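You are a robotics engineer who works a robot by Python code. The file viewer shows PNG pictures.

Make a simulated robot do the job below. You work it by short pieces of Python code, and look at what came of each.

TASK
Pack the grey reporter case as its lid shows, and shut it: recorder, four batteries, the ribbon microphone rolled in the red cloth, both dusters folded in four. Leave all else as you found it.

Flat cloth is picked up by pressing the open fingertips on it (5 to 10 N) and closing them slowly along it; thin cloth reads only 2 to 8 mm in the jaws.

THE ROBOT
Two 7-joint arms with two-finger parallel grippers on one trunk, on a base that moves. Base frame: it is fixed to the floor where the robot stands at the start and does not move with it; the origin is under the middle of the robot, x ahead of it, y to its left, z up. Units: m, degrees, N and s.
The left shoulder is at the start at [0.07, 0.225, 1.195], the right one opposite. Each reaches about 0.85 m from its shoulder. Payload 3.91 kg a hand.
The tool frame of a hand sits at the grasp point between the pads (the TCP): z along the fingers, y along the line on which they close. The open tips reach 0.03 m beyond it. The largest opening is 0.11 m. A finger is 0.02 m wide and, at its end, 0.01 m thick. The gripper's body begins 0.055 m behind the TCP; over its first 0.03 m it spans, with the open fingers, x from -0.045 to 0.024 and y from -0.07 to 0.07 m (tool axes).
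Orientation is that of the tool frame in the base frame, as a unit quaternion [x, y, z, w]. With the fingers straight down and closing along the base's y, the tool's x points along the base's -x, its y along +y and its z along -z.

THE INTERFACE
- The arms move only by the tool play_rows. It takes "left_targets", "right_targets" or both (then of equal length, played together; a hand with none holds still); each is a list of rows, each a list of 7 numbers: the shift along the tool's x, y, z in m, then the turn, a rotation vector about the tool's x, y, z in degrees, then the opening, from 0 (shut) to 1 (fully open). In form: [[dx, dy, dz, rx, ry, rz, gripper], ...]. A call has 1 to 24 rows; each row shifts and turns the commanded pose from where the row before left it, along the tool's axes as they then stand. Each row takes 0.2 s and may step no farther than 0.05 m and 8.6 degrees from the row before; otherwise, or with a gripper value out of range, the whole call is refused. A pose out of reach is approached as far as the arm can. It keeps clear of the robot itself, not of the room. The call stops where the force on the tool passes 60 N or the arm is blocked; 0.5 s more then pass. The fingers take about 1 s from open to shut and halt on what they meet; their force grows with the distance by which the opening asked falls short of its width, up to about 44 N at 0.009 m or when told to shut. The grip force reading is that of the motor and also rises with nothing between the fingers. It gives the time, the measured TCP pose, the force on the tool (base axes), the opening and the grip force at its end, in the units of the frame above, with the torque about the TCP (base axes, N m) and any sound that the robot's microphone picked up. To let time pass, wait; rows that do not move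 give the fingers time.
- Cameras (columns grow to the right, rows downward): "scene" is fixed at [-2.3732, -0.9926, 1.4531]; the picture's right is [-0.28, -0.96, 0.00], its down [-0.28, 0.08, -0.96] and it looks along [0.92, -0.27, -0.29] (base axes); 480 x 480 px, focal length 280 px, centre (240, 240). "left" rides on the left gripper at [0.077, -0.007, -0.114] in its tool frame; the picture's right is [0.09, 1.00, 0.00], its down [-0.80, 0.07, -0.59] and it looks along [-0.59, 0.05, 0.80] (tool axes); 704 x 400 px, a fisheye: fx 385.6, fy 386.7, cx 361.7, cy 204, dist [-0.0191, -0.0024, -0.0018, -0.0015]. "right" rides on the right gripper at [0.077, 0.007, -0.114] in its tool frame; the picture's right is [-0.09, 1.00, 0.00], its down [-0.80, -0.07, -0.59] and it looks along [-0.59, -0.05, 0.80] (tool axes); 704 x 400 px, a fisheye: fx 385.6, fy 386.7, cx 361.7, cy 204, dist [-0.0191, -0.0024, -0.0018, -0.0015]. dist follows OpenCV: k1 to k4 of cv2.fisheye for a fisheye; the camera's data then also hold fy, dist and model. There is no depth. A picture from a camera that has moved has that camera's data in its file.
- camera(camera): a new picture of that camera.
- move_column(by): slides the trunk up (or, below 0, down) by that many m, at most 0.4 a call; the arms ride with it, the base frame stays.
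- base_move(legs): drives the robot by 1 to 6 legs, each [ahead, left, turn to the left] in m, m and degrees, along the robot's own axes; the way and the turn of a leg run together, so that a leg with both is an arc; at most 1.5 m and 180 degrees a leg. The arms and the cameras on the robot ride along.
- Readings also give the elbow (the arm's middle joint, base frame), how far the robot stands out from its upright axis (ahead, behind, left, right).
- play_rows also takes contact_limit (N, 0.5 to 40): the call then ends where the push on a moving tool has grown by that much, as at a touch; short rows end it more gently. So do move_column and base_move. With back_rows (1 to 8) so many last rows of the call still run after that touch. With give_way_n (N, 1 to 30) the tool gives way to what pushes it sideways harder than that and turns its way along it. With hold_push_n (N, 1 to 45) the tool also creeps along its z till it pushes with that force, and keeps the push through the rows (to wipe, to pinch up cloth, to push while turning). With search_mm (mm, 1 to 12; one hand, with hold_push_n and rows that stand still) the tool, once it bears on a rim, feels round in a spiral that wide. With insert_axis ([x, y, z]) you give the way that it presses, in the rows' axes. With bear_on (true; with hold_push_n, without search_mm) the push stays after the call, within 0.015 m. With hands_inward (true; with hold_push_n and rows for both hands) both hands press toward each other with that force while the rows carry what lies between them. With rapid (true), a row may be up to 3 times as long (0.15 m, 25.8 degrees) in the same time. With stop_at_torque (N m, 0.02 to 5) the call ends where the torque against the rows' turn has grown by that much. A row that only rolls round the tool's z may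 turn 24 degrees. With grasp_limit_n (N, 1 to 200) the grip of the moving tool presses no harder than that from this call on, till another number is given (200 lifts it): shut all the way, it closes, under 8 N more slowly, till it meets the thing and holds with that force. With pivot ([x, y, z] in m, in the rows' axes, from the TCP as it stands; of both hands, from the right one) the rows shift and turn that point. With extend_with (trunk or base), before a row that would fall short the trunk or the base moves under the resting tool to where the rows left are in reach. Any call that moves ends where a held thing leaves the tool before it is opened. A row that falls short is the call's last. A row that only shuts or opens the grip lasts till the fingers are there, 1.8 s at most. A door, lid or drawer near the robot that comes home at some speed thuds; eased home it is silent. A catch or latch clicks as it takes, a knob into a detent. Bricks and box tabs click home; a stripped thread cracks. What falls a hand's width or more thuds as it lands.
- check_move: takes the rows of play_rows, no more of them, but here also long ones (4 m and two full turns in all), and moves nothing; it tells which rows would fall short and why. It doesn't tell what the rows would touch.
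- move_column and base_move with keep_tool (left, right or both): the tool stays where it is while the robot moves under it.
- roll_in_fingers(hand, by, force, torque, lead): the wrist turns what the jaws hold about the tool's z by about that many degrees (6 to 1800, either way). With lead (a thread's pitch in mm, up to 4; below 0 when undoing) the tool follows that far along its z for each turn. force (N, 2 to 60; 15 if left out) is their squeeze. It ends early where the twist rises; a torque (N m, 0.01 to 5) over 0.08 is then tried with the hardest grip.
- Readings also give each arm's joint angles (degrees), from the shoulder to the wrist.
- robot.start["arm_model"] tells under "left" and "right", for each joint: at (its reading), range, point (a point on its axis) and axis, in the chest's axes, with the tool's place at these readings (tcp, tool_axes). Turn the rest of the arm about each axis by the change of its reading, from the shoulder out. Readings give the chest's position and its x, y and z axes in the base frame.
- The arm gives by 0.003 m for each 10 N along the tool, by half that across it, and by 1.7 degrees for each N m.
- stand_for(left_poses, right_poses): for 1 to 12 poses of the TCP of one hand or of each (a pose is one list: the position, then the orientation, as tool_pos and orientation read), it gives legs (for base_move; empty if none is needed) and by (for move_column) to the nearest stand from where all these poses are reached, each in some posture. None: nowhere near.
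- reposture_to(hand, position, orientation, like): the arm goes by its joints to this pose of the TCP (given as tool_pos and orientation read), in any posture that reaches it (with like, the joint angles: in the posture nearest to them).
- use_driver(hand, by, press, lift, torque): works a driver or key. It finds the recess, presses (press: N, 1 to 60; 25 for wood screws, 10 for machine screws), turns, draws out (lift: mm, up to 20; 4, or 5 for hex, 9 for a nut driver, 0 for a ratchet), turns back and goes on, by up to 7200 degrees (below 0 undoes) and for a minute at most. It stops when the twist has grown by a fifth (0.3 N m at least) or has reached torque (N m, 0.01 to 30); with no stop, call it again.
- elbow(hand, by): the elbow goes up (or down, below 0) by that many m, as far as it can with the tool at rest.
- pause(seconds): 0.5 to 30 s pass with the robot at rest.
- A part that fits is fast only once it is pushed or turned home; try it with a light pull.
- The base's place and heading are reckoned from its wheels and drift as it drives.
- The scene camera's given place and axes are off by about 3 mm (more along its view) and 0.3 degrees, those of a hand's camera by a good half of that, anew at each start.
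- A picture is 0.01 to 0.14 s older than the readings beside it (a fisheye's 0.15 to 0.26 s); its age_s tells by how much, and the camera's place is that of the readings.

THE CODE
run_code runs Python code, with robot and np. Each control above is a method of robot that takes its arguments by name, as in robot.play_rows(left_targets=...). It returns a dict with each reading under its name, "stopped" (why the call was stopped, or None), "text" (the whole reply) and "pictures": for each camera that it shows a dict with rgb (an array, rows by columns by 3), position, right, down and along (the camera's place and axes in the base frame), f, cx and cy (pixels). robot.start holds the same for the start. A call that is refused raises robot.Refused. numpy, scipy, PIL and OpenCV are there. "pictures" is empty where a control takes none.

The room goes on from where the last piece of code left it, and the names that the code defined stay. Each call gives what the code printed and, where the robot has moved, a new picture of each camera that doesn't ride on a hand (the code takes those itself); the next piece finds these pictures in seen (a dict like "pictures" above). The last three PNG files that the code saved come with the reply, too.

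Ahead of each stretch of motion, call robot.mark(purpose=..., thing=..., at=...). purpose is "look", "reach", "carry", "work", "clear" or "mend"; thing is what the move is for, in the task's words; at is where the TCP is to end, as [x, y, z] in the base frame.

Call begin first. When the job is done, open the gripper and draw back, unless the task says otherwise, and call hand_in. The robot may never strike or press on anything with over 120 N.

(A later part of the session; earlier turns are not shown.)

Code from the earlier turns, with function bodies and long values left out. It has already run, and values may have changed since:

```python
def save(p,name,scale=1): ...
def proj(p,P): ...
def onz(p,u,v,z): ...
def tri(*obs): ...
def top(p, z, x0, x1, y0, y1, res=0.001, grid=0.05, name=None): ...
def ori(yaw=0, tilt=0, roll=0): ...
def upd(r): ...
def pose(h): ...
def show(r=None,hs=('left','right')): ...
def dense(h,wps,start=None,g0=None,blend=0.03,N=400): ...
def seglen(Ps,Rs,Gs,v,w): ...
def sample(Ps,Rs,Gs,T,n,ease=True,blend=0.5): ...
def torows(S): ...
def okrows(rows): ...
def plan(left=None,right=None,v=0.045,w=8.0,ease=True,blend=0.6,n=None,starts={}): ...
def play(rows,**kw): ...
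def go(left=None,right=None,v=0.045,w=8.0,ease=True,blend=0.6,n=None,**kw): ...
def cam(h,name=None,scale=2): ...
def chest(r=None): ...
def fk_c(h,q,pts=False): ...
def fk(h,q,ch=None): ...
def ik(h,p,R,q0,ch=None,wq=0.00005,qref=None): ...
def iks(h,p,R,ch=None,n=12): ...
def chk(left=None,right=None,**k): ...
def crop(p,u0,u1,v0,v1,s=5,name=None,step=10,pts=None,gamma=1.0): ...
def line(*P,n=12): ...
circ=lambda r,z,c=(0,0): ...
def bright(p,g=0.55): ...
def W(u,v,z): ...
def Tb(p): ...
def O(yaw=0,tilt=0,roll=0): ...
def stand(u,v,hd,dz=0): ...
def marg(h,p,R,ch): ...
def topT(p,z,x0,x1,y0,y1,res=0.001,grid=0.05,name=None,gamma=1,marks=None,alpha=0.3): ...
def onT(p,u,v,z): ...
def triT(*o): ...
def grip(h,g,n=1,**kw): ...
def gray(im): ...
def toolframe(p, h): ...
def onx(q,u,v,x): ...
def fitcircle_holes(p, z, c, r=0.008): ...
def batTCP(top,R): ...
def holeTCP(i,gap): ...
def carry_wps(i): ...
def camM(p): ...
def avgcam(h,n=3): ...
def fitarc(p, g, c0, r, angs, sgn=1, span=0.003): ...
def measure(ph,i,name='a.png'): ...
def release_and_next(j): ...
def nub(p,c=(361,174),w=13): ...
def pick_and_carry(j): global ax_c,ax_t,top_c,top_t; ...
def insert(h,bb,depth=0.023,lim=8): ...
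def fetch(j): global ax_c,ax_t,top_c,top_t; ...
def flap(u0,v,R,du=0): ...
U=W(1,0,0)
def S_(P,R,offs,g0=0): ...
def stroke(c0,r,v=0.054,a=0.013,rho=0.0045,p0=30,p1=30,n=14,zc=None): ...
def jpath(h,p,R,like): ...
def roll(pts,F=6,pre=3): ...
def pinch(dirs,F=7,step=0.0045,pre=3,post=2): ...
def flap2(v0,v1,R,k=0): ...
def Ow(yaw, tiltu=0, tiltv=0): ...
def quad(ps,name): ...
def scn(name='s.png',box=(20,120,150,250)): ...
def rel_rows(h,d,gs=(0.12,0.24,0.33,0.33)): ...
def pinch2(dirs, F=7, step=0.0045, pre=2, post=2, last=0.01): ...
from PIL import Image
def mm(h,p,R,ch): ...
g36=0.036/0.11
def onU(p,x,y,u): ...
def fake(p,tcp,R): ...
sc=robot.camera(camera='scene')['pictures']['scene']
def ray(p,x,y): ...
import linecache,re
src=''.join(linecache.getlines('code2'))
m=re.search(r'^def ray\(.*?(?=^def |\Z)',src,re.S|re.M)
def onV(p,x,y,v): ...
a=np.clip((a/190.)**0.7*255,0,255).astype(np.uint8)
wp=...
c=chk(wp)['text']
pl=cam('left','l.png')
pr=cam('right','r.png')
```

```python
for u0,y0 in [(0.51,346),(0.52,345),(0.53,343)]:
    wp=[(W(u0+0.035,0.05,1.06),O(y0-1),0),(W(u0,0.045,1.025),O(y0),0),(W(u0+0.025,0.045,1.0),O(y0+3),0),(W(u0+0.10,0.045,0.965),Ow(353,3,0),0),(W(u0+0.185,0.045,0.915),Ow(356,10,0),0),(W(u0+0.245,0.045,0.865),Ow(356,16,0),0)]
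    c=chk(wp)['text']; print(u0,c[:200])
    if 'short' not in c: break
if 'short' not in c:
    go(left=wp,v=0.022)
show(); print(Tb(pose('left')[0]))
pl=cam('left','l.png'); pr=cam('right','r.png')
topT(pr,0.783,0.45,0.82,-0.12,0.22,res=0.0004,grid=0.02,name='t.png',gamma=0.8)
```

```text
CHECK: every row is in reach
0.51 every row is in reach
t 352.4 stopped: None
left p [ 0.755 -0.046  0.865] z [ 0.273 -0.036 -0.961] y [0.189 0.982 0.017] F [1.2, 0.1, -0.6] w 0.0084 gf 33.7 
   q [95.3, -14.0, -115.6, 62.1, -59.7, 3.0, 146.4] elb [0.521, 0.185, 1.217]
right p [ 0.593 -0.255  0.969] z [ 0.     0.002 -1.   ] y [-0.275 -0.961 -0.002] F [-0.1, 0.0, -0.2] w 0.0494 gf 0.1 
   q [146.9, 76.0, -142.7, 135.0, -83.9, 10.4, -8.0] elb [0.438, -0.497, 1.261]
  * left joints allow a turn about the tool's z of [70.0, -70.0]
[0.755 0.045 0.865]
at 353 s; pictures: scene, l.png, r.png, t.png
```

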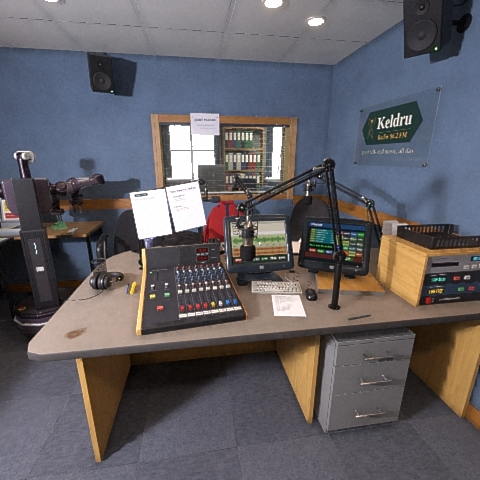

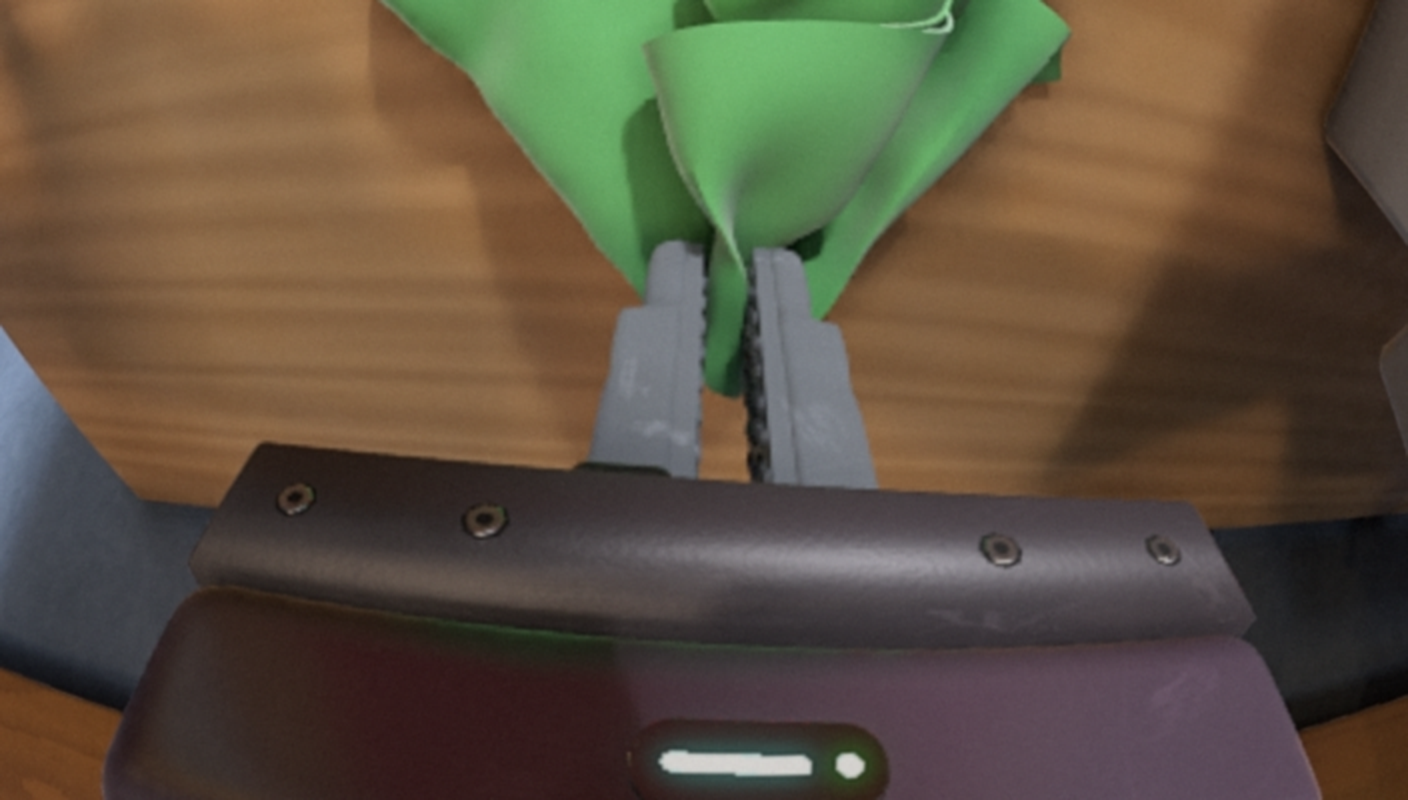

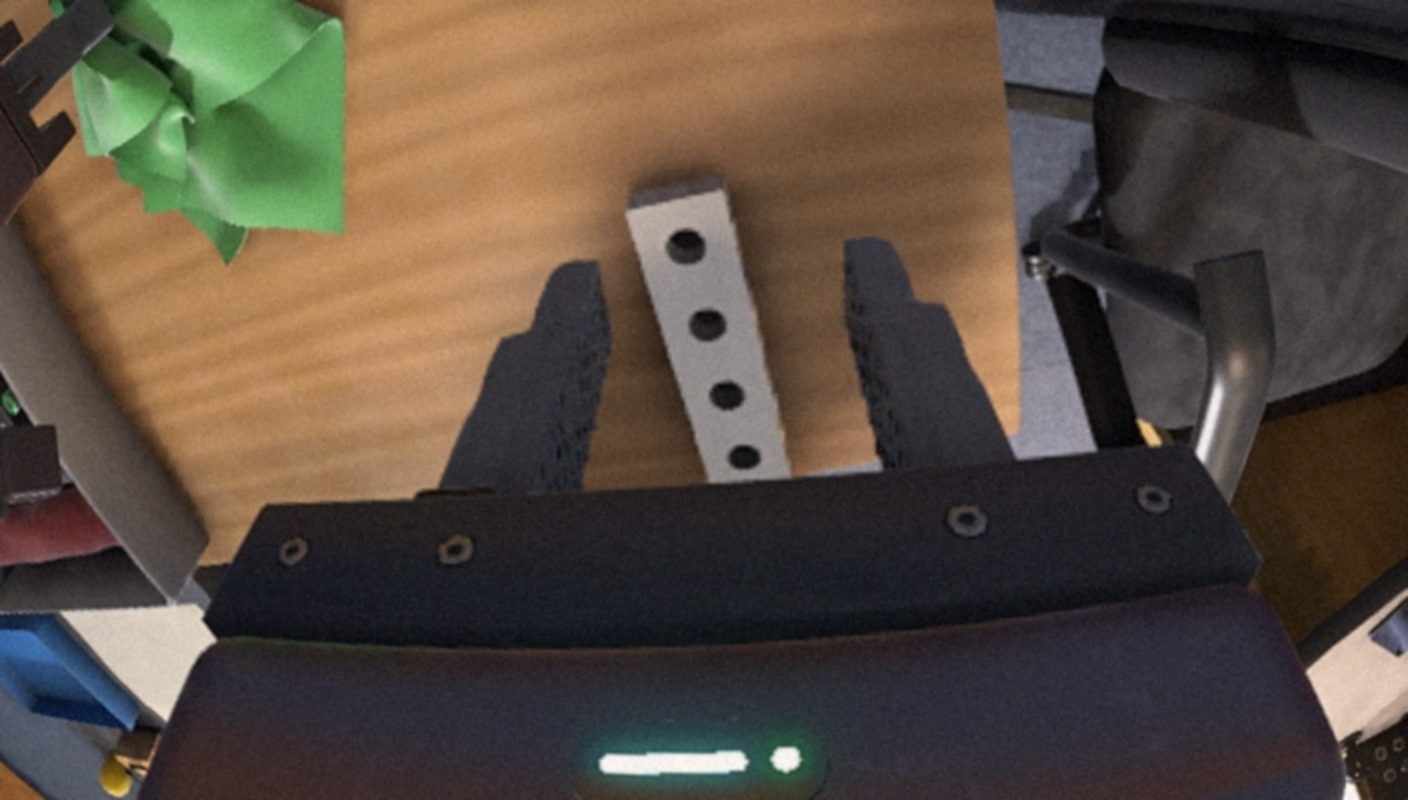

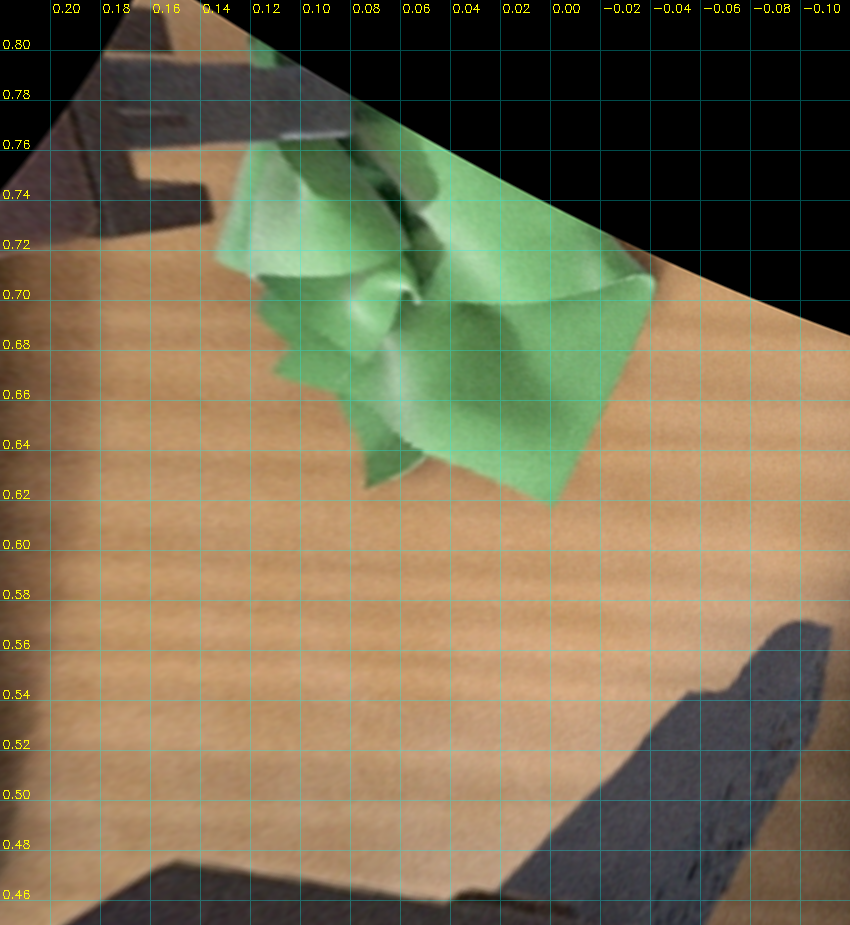

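```python
go(left=[(W(0.762,0.045,0.848),Ow(356,16,0),0)],n=2)
go(left=[(W(0.762,0.045,0.850),Ow(356,16,0),0.035/0.11)],n=3)
robot.mark(purpose='mend',thing='green duster (take two corners anew)',at=list(W(0.653,0.004,0.812)))
lw=[(W(0.75,0.05,0.895),Ow(350,14,0),g36),(W(0.68,0.14,0.94),Ow(320,5,0),g36),(W(0.64,0.19,0.94),O(290),g36)]
rw=[(W(0.622,-0.17,0.965),O(160),0.045/0.11),(W(0.635,-0.09,0.92),O(110),0.04/0.11),(W(0.650,-0.002,0.865),O(67),g36)]
c=chk(lw,rw)['text']; print(c)
if 'short' not in c:
    go(left=lw,right=rw,v=0.03)
show(); print(Tb(pose('left')[0]),Tb(pose('right')[0]))
pl=cam('left','l.png'); pr=cam('right','r.png')
topT(pr,0.783,0.58,0.78,-0.07,0.12,res=0.00025,grid=0.02,name='t.png',gamma=0.8)
```

```text
CHECK: every row is in reach
every row is in reach
t 357.6 stopped: None
left p [0.658 0.112 0.94 ] z [-0.001 -0.004 -1.   ] y [ 0.975  0.223 -0.002] F [2.0, 0.6, -1.0] w 0.035 gf 0.0 
   q [114.8, 13.0, -120.0, 96.3, -63.2, 21.3, 82.6] elb [0.478, 0.32, 1.313]
right p [ 0.644 -0.08   0.865] z [ 0.004  0.    -1.   ] y [-0.865  0.501 -0.004] F [0.3, 0.1, 1.1] w 0.0374 gf 0.1 
   q [106.6, 35.5, -123.6, 113.2, -63.0, 3.0, 116.9] elb [0.593, -0.332, 1.26]
  * left joints allow a turn about the tool's z of [270.0, -90.0]
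  * right joints allow a turn about the tool's z of [60.0, -290.0]
[0.64 0.19 0.94] [ 0.649 -0.002  0.865]
at 358 s; pictures: scene, l.png, r.png, t.png
```

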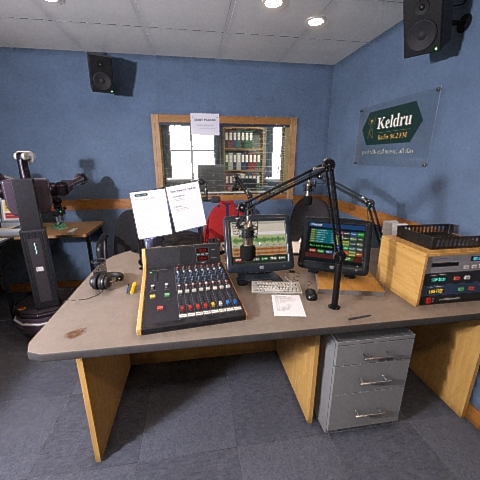

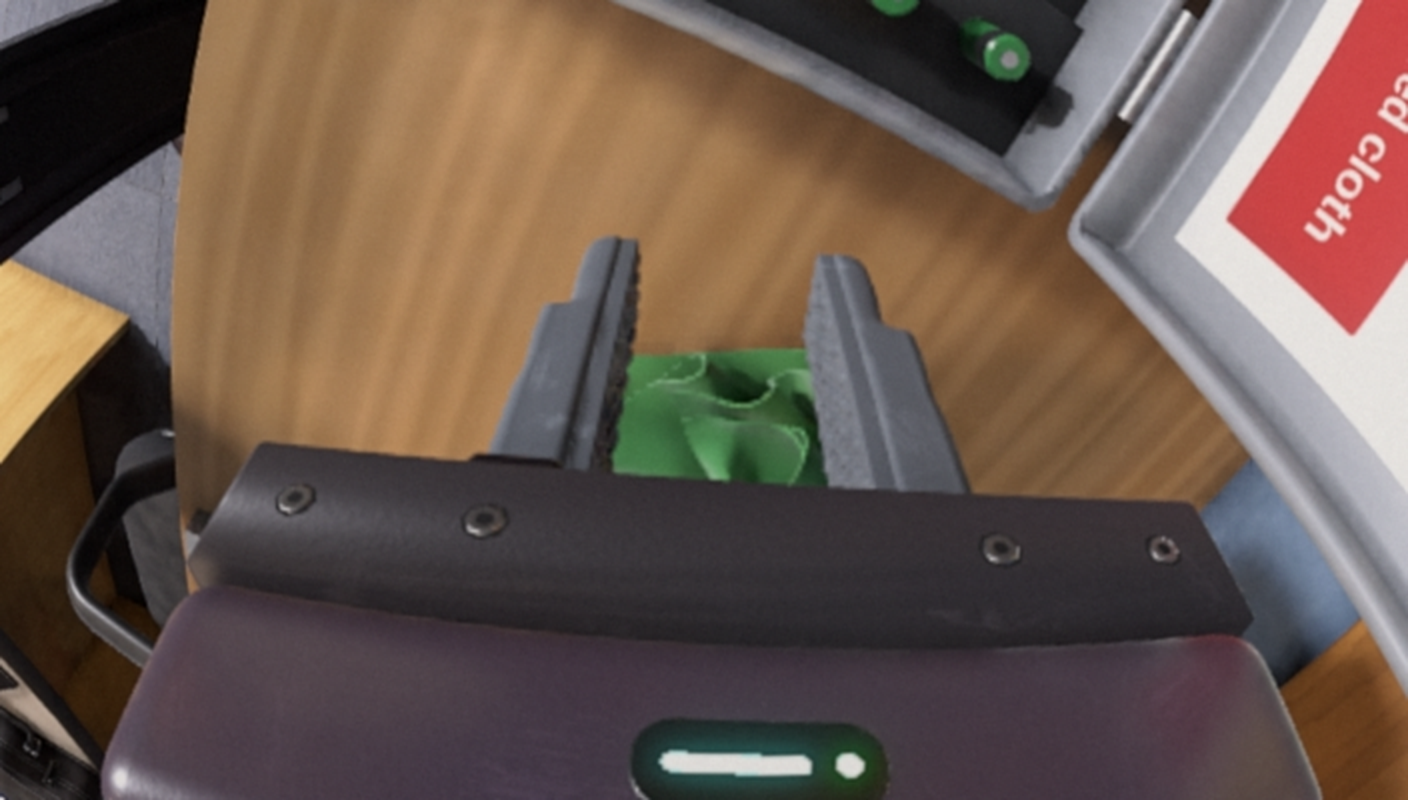

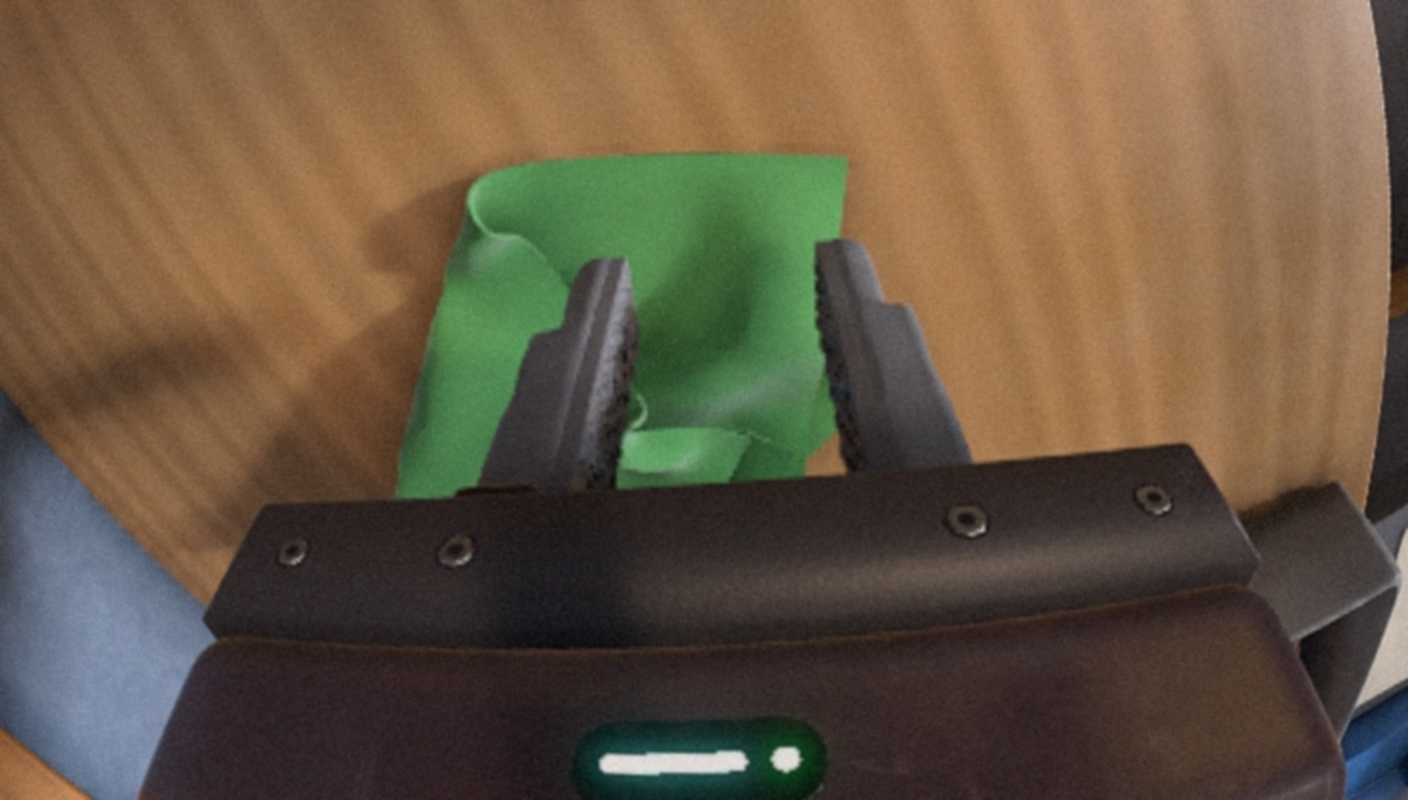

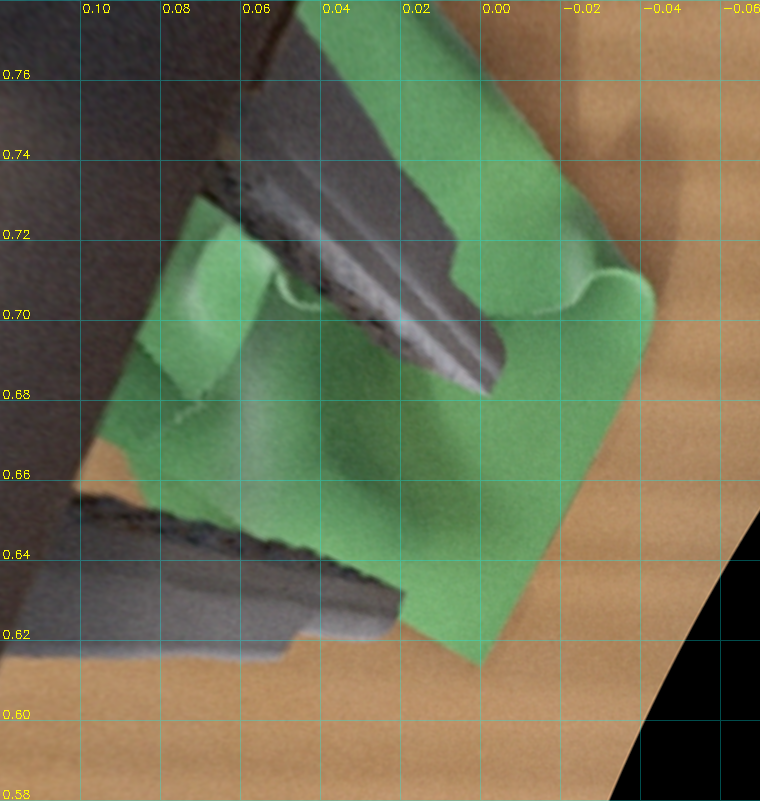

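```python
RR=O(64); eR=np.array(W(0.894,-0.447,0))-np.array(W(0,0,0))
go(right=[(W(0.648,-0.0015,0.8135),RR,g36)],v=0.02)
pinch2({'right':-eR},F=8,step=0.0035,pre=2,post=3,last=0.009)
show(hs=['right']); print(Tb(pose('right')[0]))
pl=cam('left','l.png'); pr=cam('right','r.png')
```

```text
t 362.0 stopped: None
right p [ 0.629 -0.07   0.811] z [-0.001  0.002 -1.   ] y [-0.841  0.541  0.002] F [1.4, -2.5, 10.1] w 0.0022 gf 44.4 
   q [98.2, 32.3, -124.3, 109.8, -59.4, -3.2, 119.5] elb [0.604, -0.315, 1.224]
  * left_mean force [2.52, 1.13, -1.02]
  * right_mean force [1.59, -3.07, 8.02]
  * right joints allow a turn about the tool's z of [60.0, -300.0]
[0.633 0.006 0.812]
at 362 s; pictures: scene, l.png, r.png
```

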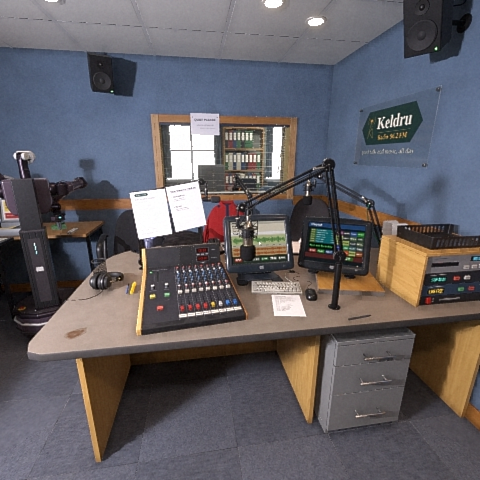

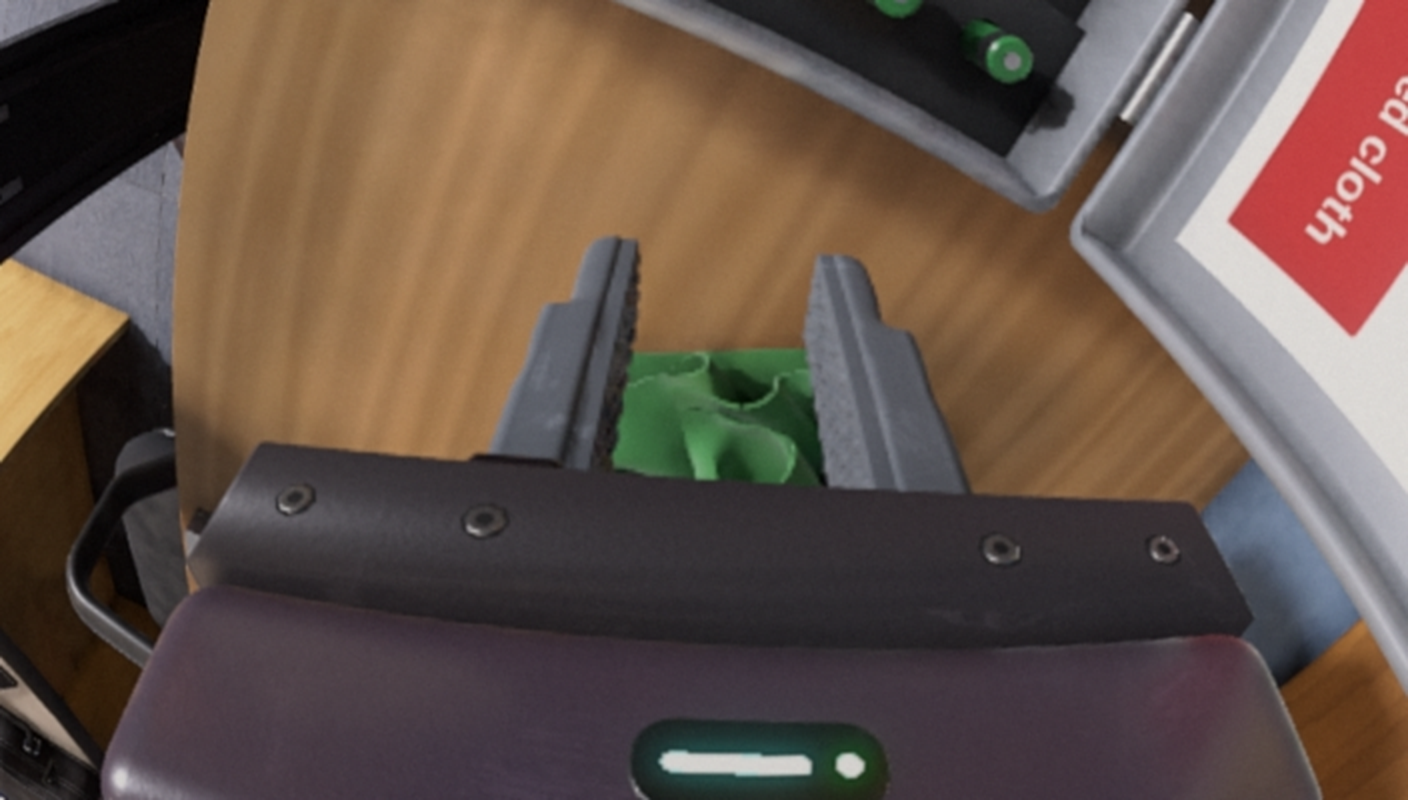

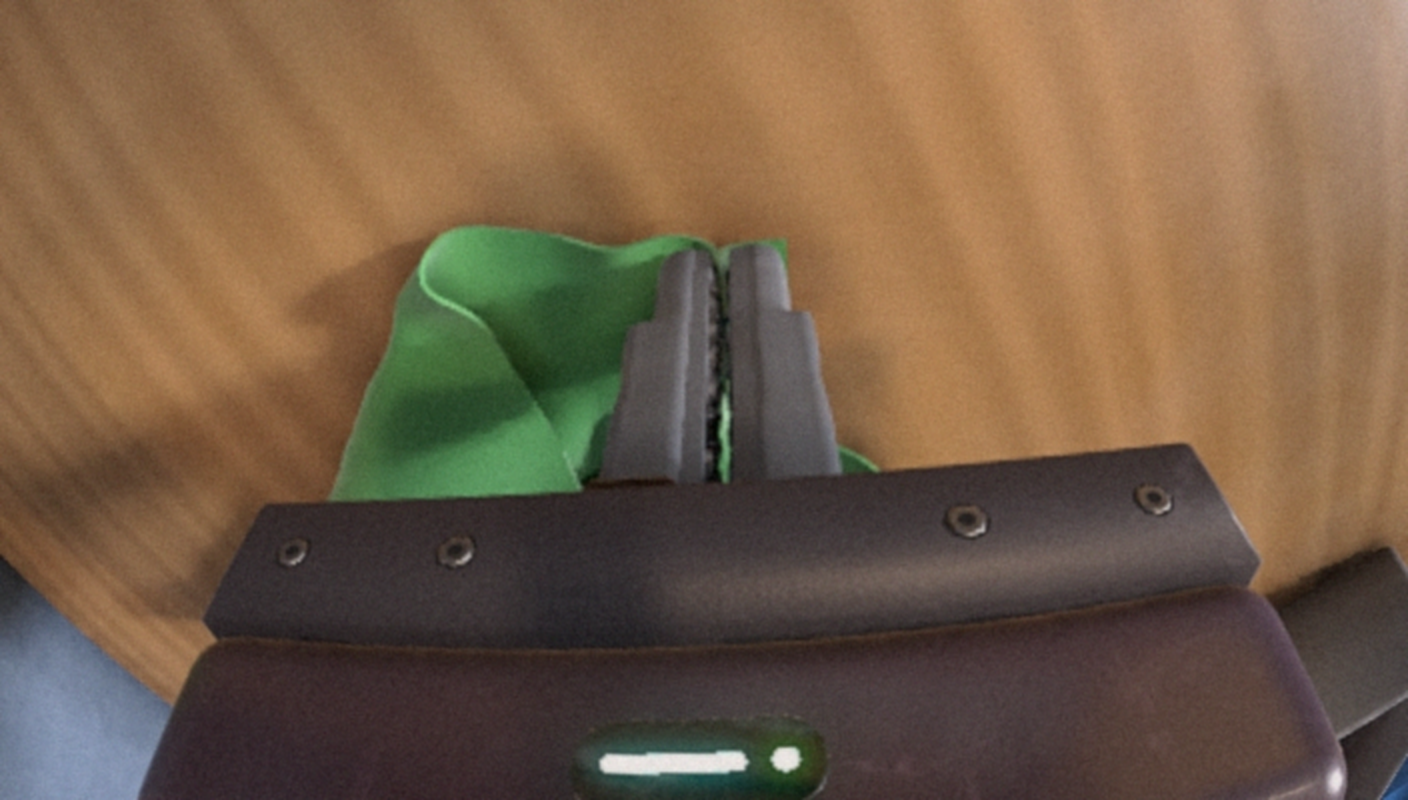

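```python
rw=[(W(0.630,-0.005,0.835),O(66),0),(W(0.622,-0.07,0.858),O(76),0),(W(0.625,-0.145,0.862),O(88),0)]
lw=[(W(0.64,0.187,0.938),O(289),g36),(W(0.64,0.15,0.92),O(283),g36),(W(0.645,0.095,0.895),O(275),g36)]
c=chk(lw,rw)['text']; print(c)
if 'short' not in c:
    go(left=lw,right=rw,v=0.02)
show(); print(Tb(pose('left')[0]),Tb(pose('right')[0]))
pl=cam('left','l.png'); pr=cam('right','r.png')
topT(pl,0.783,0.56,0.78,-0.07,0.16,res=0.00025,grid=0.02,name='t.png',gamma=0.8)
```

```text
CHECK: every row is in reach
every row is in reach
t 364.6 stopped: None
left p [0.652 0.017 0.895] z [-0.003  0.    -1.   ] y [ 1.    -0.031 -0.003] F [1.6, 0.9, -1.5] w 0.035 gf 0.0 
   q [109.3, -3.0, -120.3, 87.9, -59.2, 20.3, 77.1] elb [0.507, 0.24, 1.286]
right p [ 0.603 -0.219  0.859] z [-0.006 -0.008 -1.   ] y [-0.988  0.152  0.005] F [0.5, 0.1, -0.1] w 0.0022 gf 44.2 
   q [107.7, 67.4, -126.4, 126.8, -70.4, -6.4, 77.3] elb [0.501, -0.465, 1.225]
  * left joints allow a turn about the tool's z of [130.0, -100.0]
  * right joints allow a turn about the tool's z of [90.0, -250.0]
[0.646 0.096 0.895] [ 0.624 -0.145  0.859]
at 365 s; pictures: scene, l.png, r.png, t.png
```

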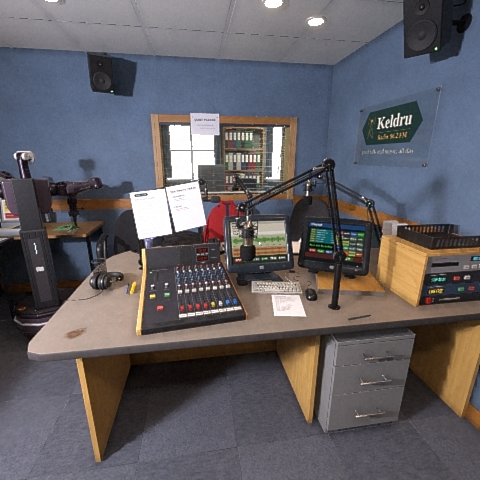

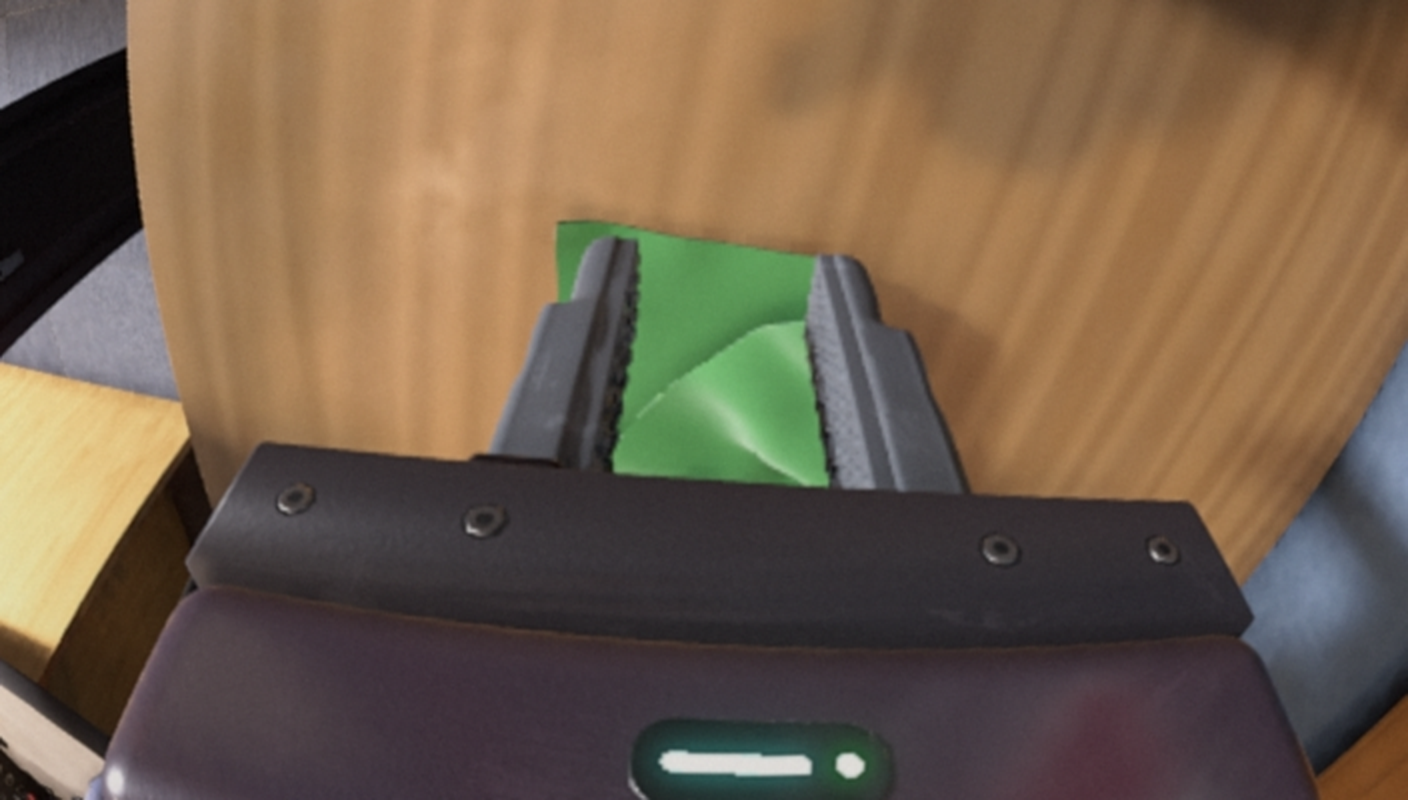

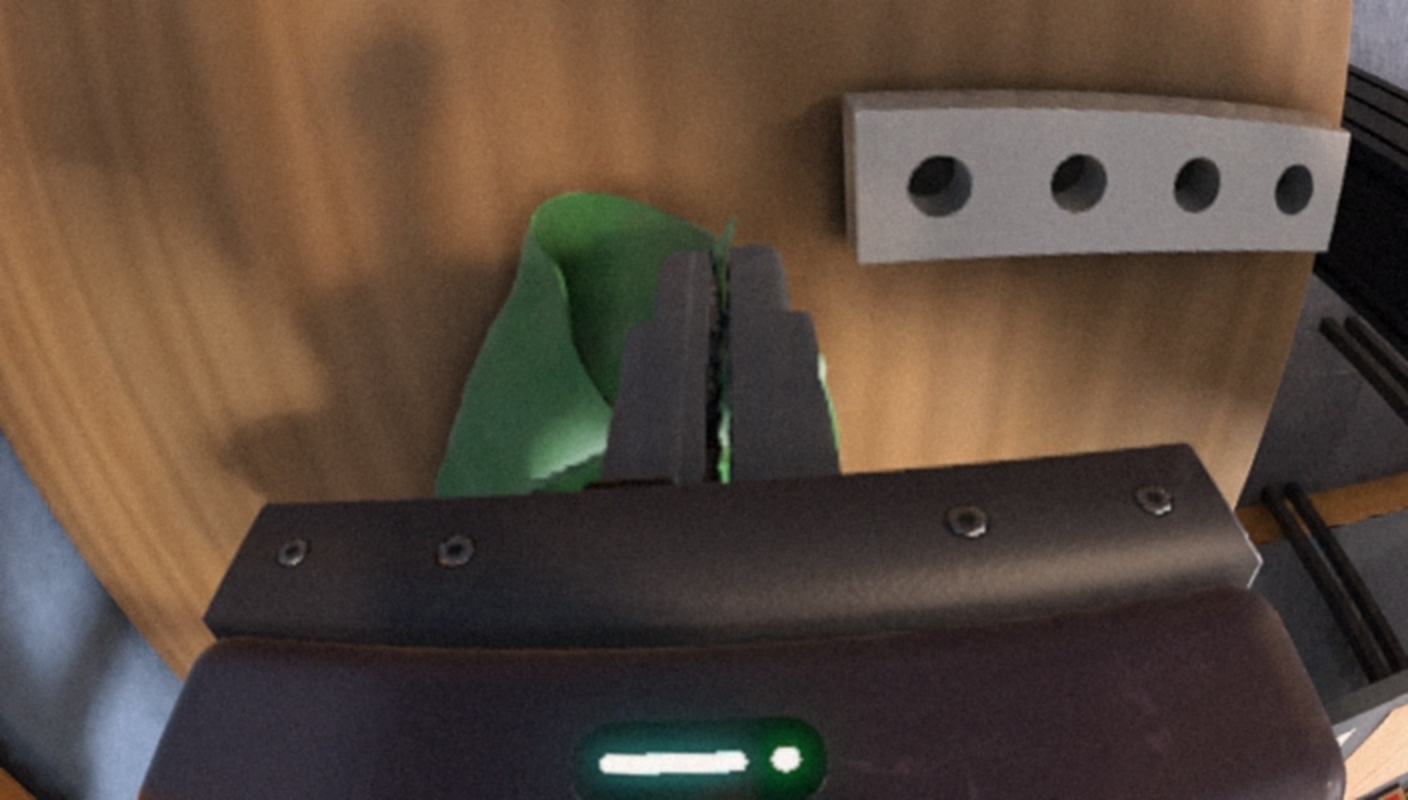

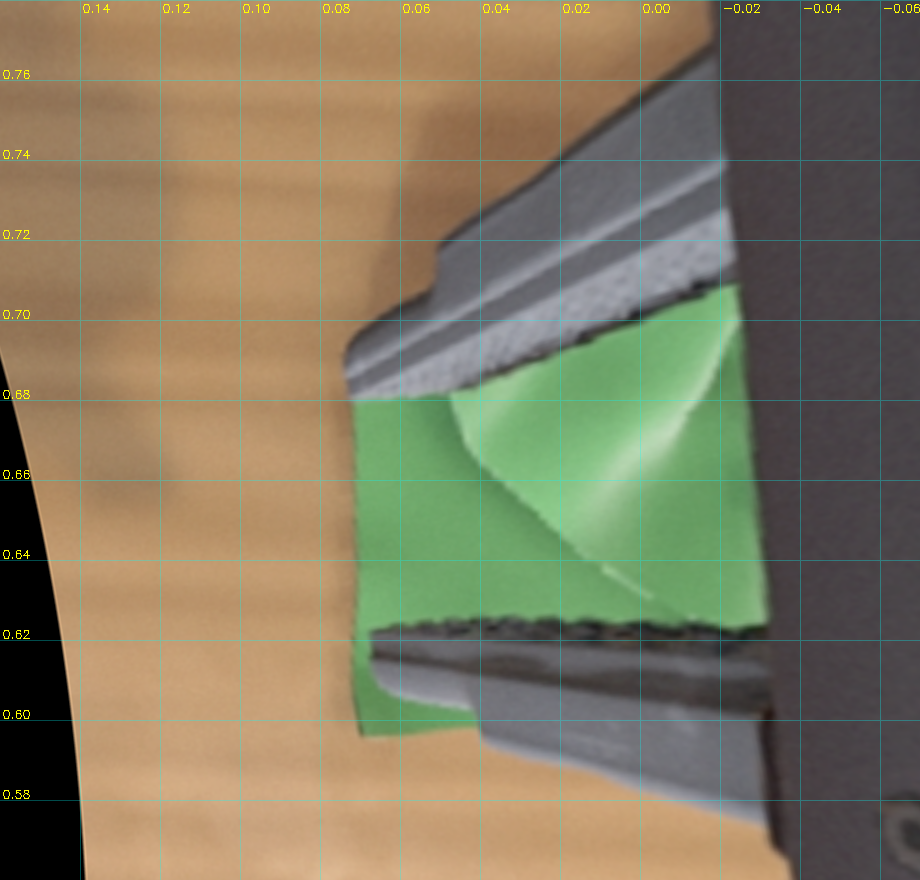

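```python
RL=O(272)
go(left=[(W(0.630,0.062,0.845),RL,g36),(W(0.627,0.057,0.8135),RL,g36)],v=0.02)
pinch2({'left':-U},F=8,step=0.0035,pre=2,post=3,last=0.009)
show(); print(Tb(pose('left')[0]))
pl=cam('left','l.png'); pr=cam('right','r.png')
```

```text
t 369.3 stopped: None
left p [ 0.617 -0.018  0.812] z [ 0.015 -0.008 -1.   ] y [ 0.996 -0.083  0.016] F [3.3, -1.3, 8.5] w 0.0019 gf 22.6 
   q [97.4, -8.2, -122.1, 85.8, -56.8, 8.5, 77.7] elb [0.521, 0.216, 1.225]
right p [ 0.603 -0.22   0.859] z [-0.003  0.003 -1.   ] y [-0.988  0.152  0.003] F [-0.3, 0.2, 0.4] w 0.0022 gf 44.2 
   q [107.6, 67.9, -126.4, 126.7, -69.9, -6.4, 76.7] elb [0.498, -0.467, 1.225]
  * left_mean force [3.24, -1.34, 8.53]
  * right_mean force [-0.36, 0.26, 0.39]
  * left joints allow a turn about the tool's z of [90.0, -110.0]
[0.614 0.057 0.812]
at 369 s; pictures: scene, l.png, r.png
```

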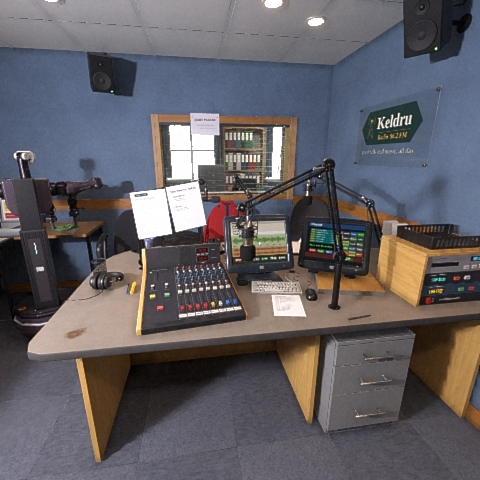

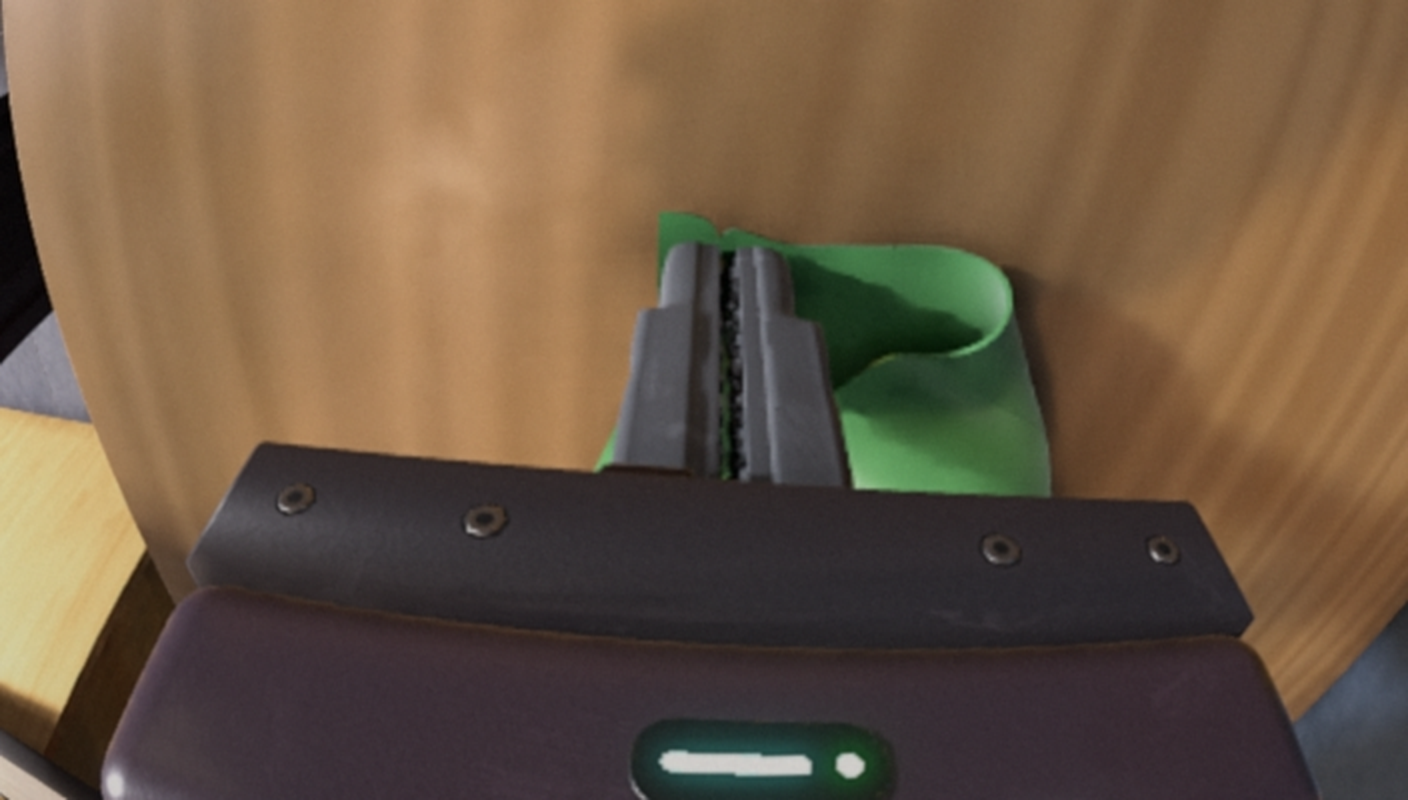

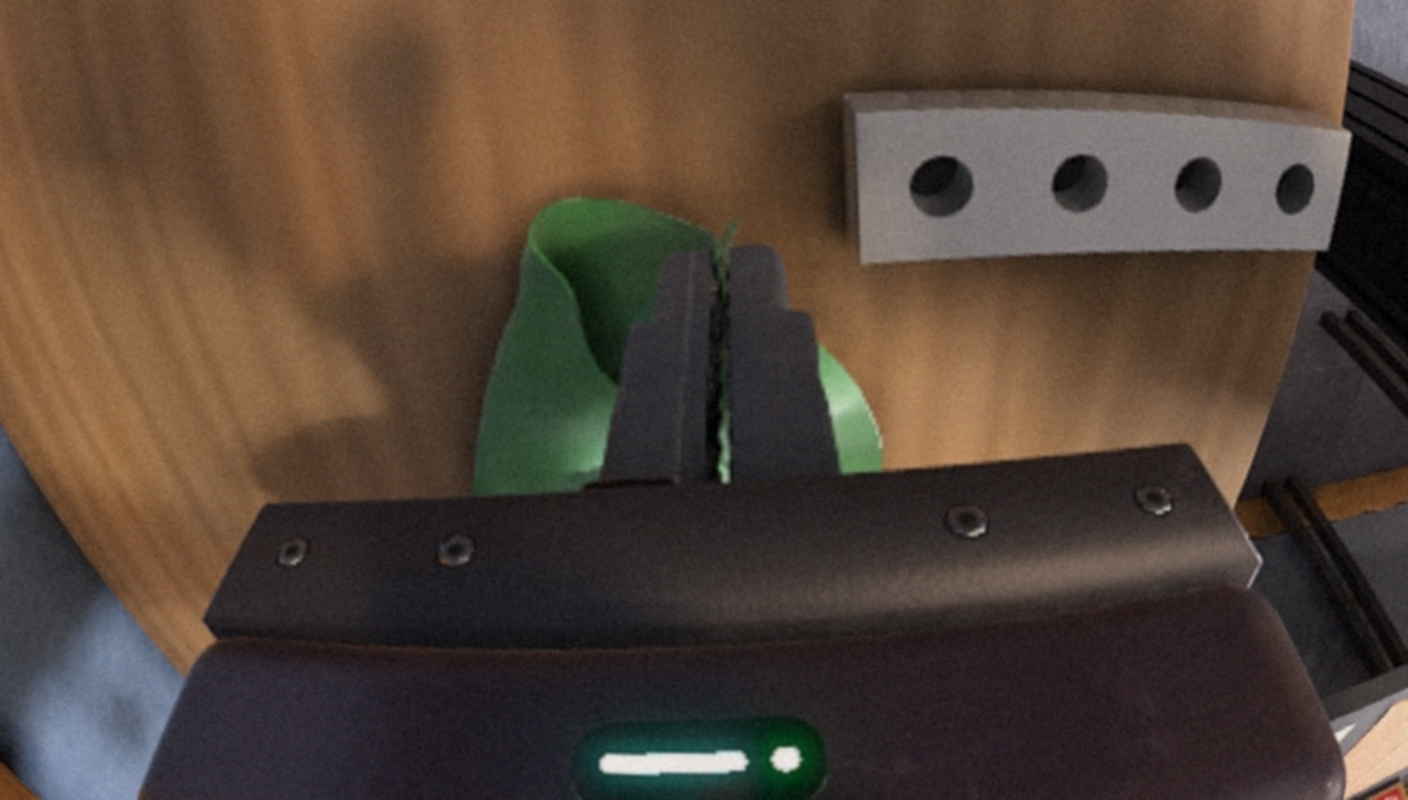

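```python
vL,vR=0.144,-0.074
lift_l=[(W(0.612,0.068,0.865),O(272),0),(W(0.615,0.11,0.98),O(271),0),(W(0.60,vL,1.08),O(270),0)]
for t in (0,-15,-30):
  for du in (0,0.02):
    lift_r=[(W(0.618,-0.138,0.885),O(89),0),(W(0.615,-0.105,0.985),Ow(90,t/3,0),0),(W(0.60,vR,1.08),Ow(90,t*0.6,0),0)]
    prof=[(0.53,1.07),(0.492,1.05),(0.492,1.035),(0.522,1.007),(0.61,0.93),(0.69,0.852)]
    tl=[0.9,1,1,1,0.6,0]
    lw=lift_l+[(W(u+du,vL,z),O(270),0) for u,z in prof]
    rw=lift_r+[(W(u+du,vR,z)-0.03*Ow(90,t*k,0).apply([0,0,1])+np.array([0,0,-0.03]),Ow(90,t*k,0),0) for (u,z),k in zip(prof,tl)]
    print(t,du,chk(lw,rw)['text'][:330])
```

```text
CHECK: right hand would fall short: row 4, 5, 6, 7, 8 (row 4: joint 4, 5 at its end (1 is at the shoulder); short by 0.007 m and 0.0 degrees; another posture of the arm reaches the last pose; with extend_with the robot looks for a place from which the rows are in reach)
0 0 right hand would fall short: row 4, 5, 6, 7, 8 (row 4: joint 4, 5 at its end (1 is at the shoulder); short by 0.007 m and 0.0 degrees; another posture of the arm reaches the last pose; with extend_with the robot looks for a place from which the rows are in reach)
CHECK: right hand would fall short: row 5, 6, 7 (row 5: joint 4, 5 at its end (1 is at the shoulder); short by 0.031 m and 0.0 degrees; another posture of the arm reaches the last pose; with extend_with the robot looks for a place from which the rows are in reach)
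0 0.02 right hand would fall short: row 5, 6, 7 (row 5: joint 4, 5 at its end (1 is at the shoulder); short by 0.031 m and 0.0 degrees; another posture of the arm reaches the last pose; with extend_with the robot looks for a place from which the rows are in reach)
CHECK: every row is in reach
-15 0 every row is in reach
CHECK: every row is in reach
-15 0.02 every row is in reach
CHECK: every row is in reach
-30 0 every row is in reach
CHECK: every row is in reach
-30 0.02 every row is in reach
at 369 s; pictures: scene
```

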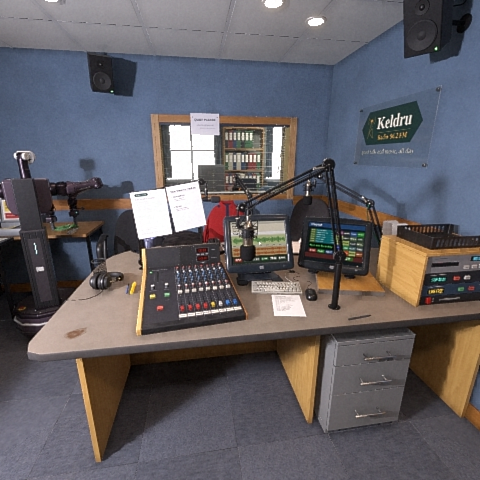

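```python
robot.mark(purpose='mend',thing='green duster (hang it out by two corners)',at=list(W(0.60,vL,1.08)))
def tipTo(u,v,z,R): return W(u,v,z)-0.03*R.apply([0,0,1])+np.array([0,0,-0.03])
t=-22
lift_r=[(W(0.618,-0.138,0.885),O(89),0),(W(0.615,-0.105,0.985),Ow(90,t/4,0),0),(tipTo(0.60,vR,1.08,Ow(90,t*0.5,0)),Ow(90,t*0.5,0),0)]
c=chk(lift_l,lift_r)['text']; print(c)
if 'short' not in c:
    go(left=lift_l,right=lift_r,v=0.027)
show(); print(Tb(pose('left')[0]),Tb(pose('right')[0]))
pl=cam('left','l.png'); pr=cam('right','r.png'); s=scn()
```

```text
CHECK: every row is in reach
every row is in reach
t 372.2 stopped: None
left p [0.614 0.069 1.077] z [-0.014  0.009 -1.   ] y [ 0.993 -0.121 -0.015] F [0.8, -0.7, -1.2] w 0.0019 gf 22.1 
   q [133.6, 11.0, -112.4, 102.1, -68.6, 39.4, 70.5] elb [0.429, 0.297, 1.398]
right p [ 0.593 -0.144  1.079] z [-0.189  0.022 -0.982] y [-0.974  0.121  0.19 ] F [-0.4, -0.6, -1.7] w 0.0022 gf 43.9 
   q [148.2, 46.9, -128.7, 124.5, -76.6, 45.3, 87.6] elb [0.484, -0.405, 1.375]
  * left joints allow a turn about the tool's z of [270.0, -100.0]
  * right joints allow a turn about the tool's z of [80.0, -260.0]
[0.601 0.142 1.077] [ 0.606 -0.072  1.079]
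at 373 s; pictures: scene, l.png, r.png, s.png
```

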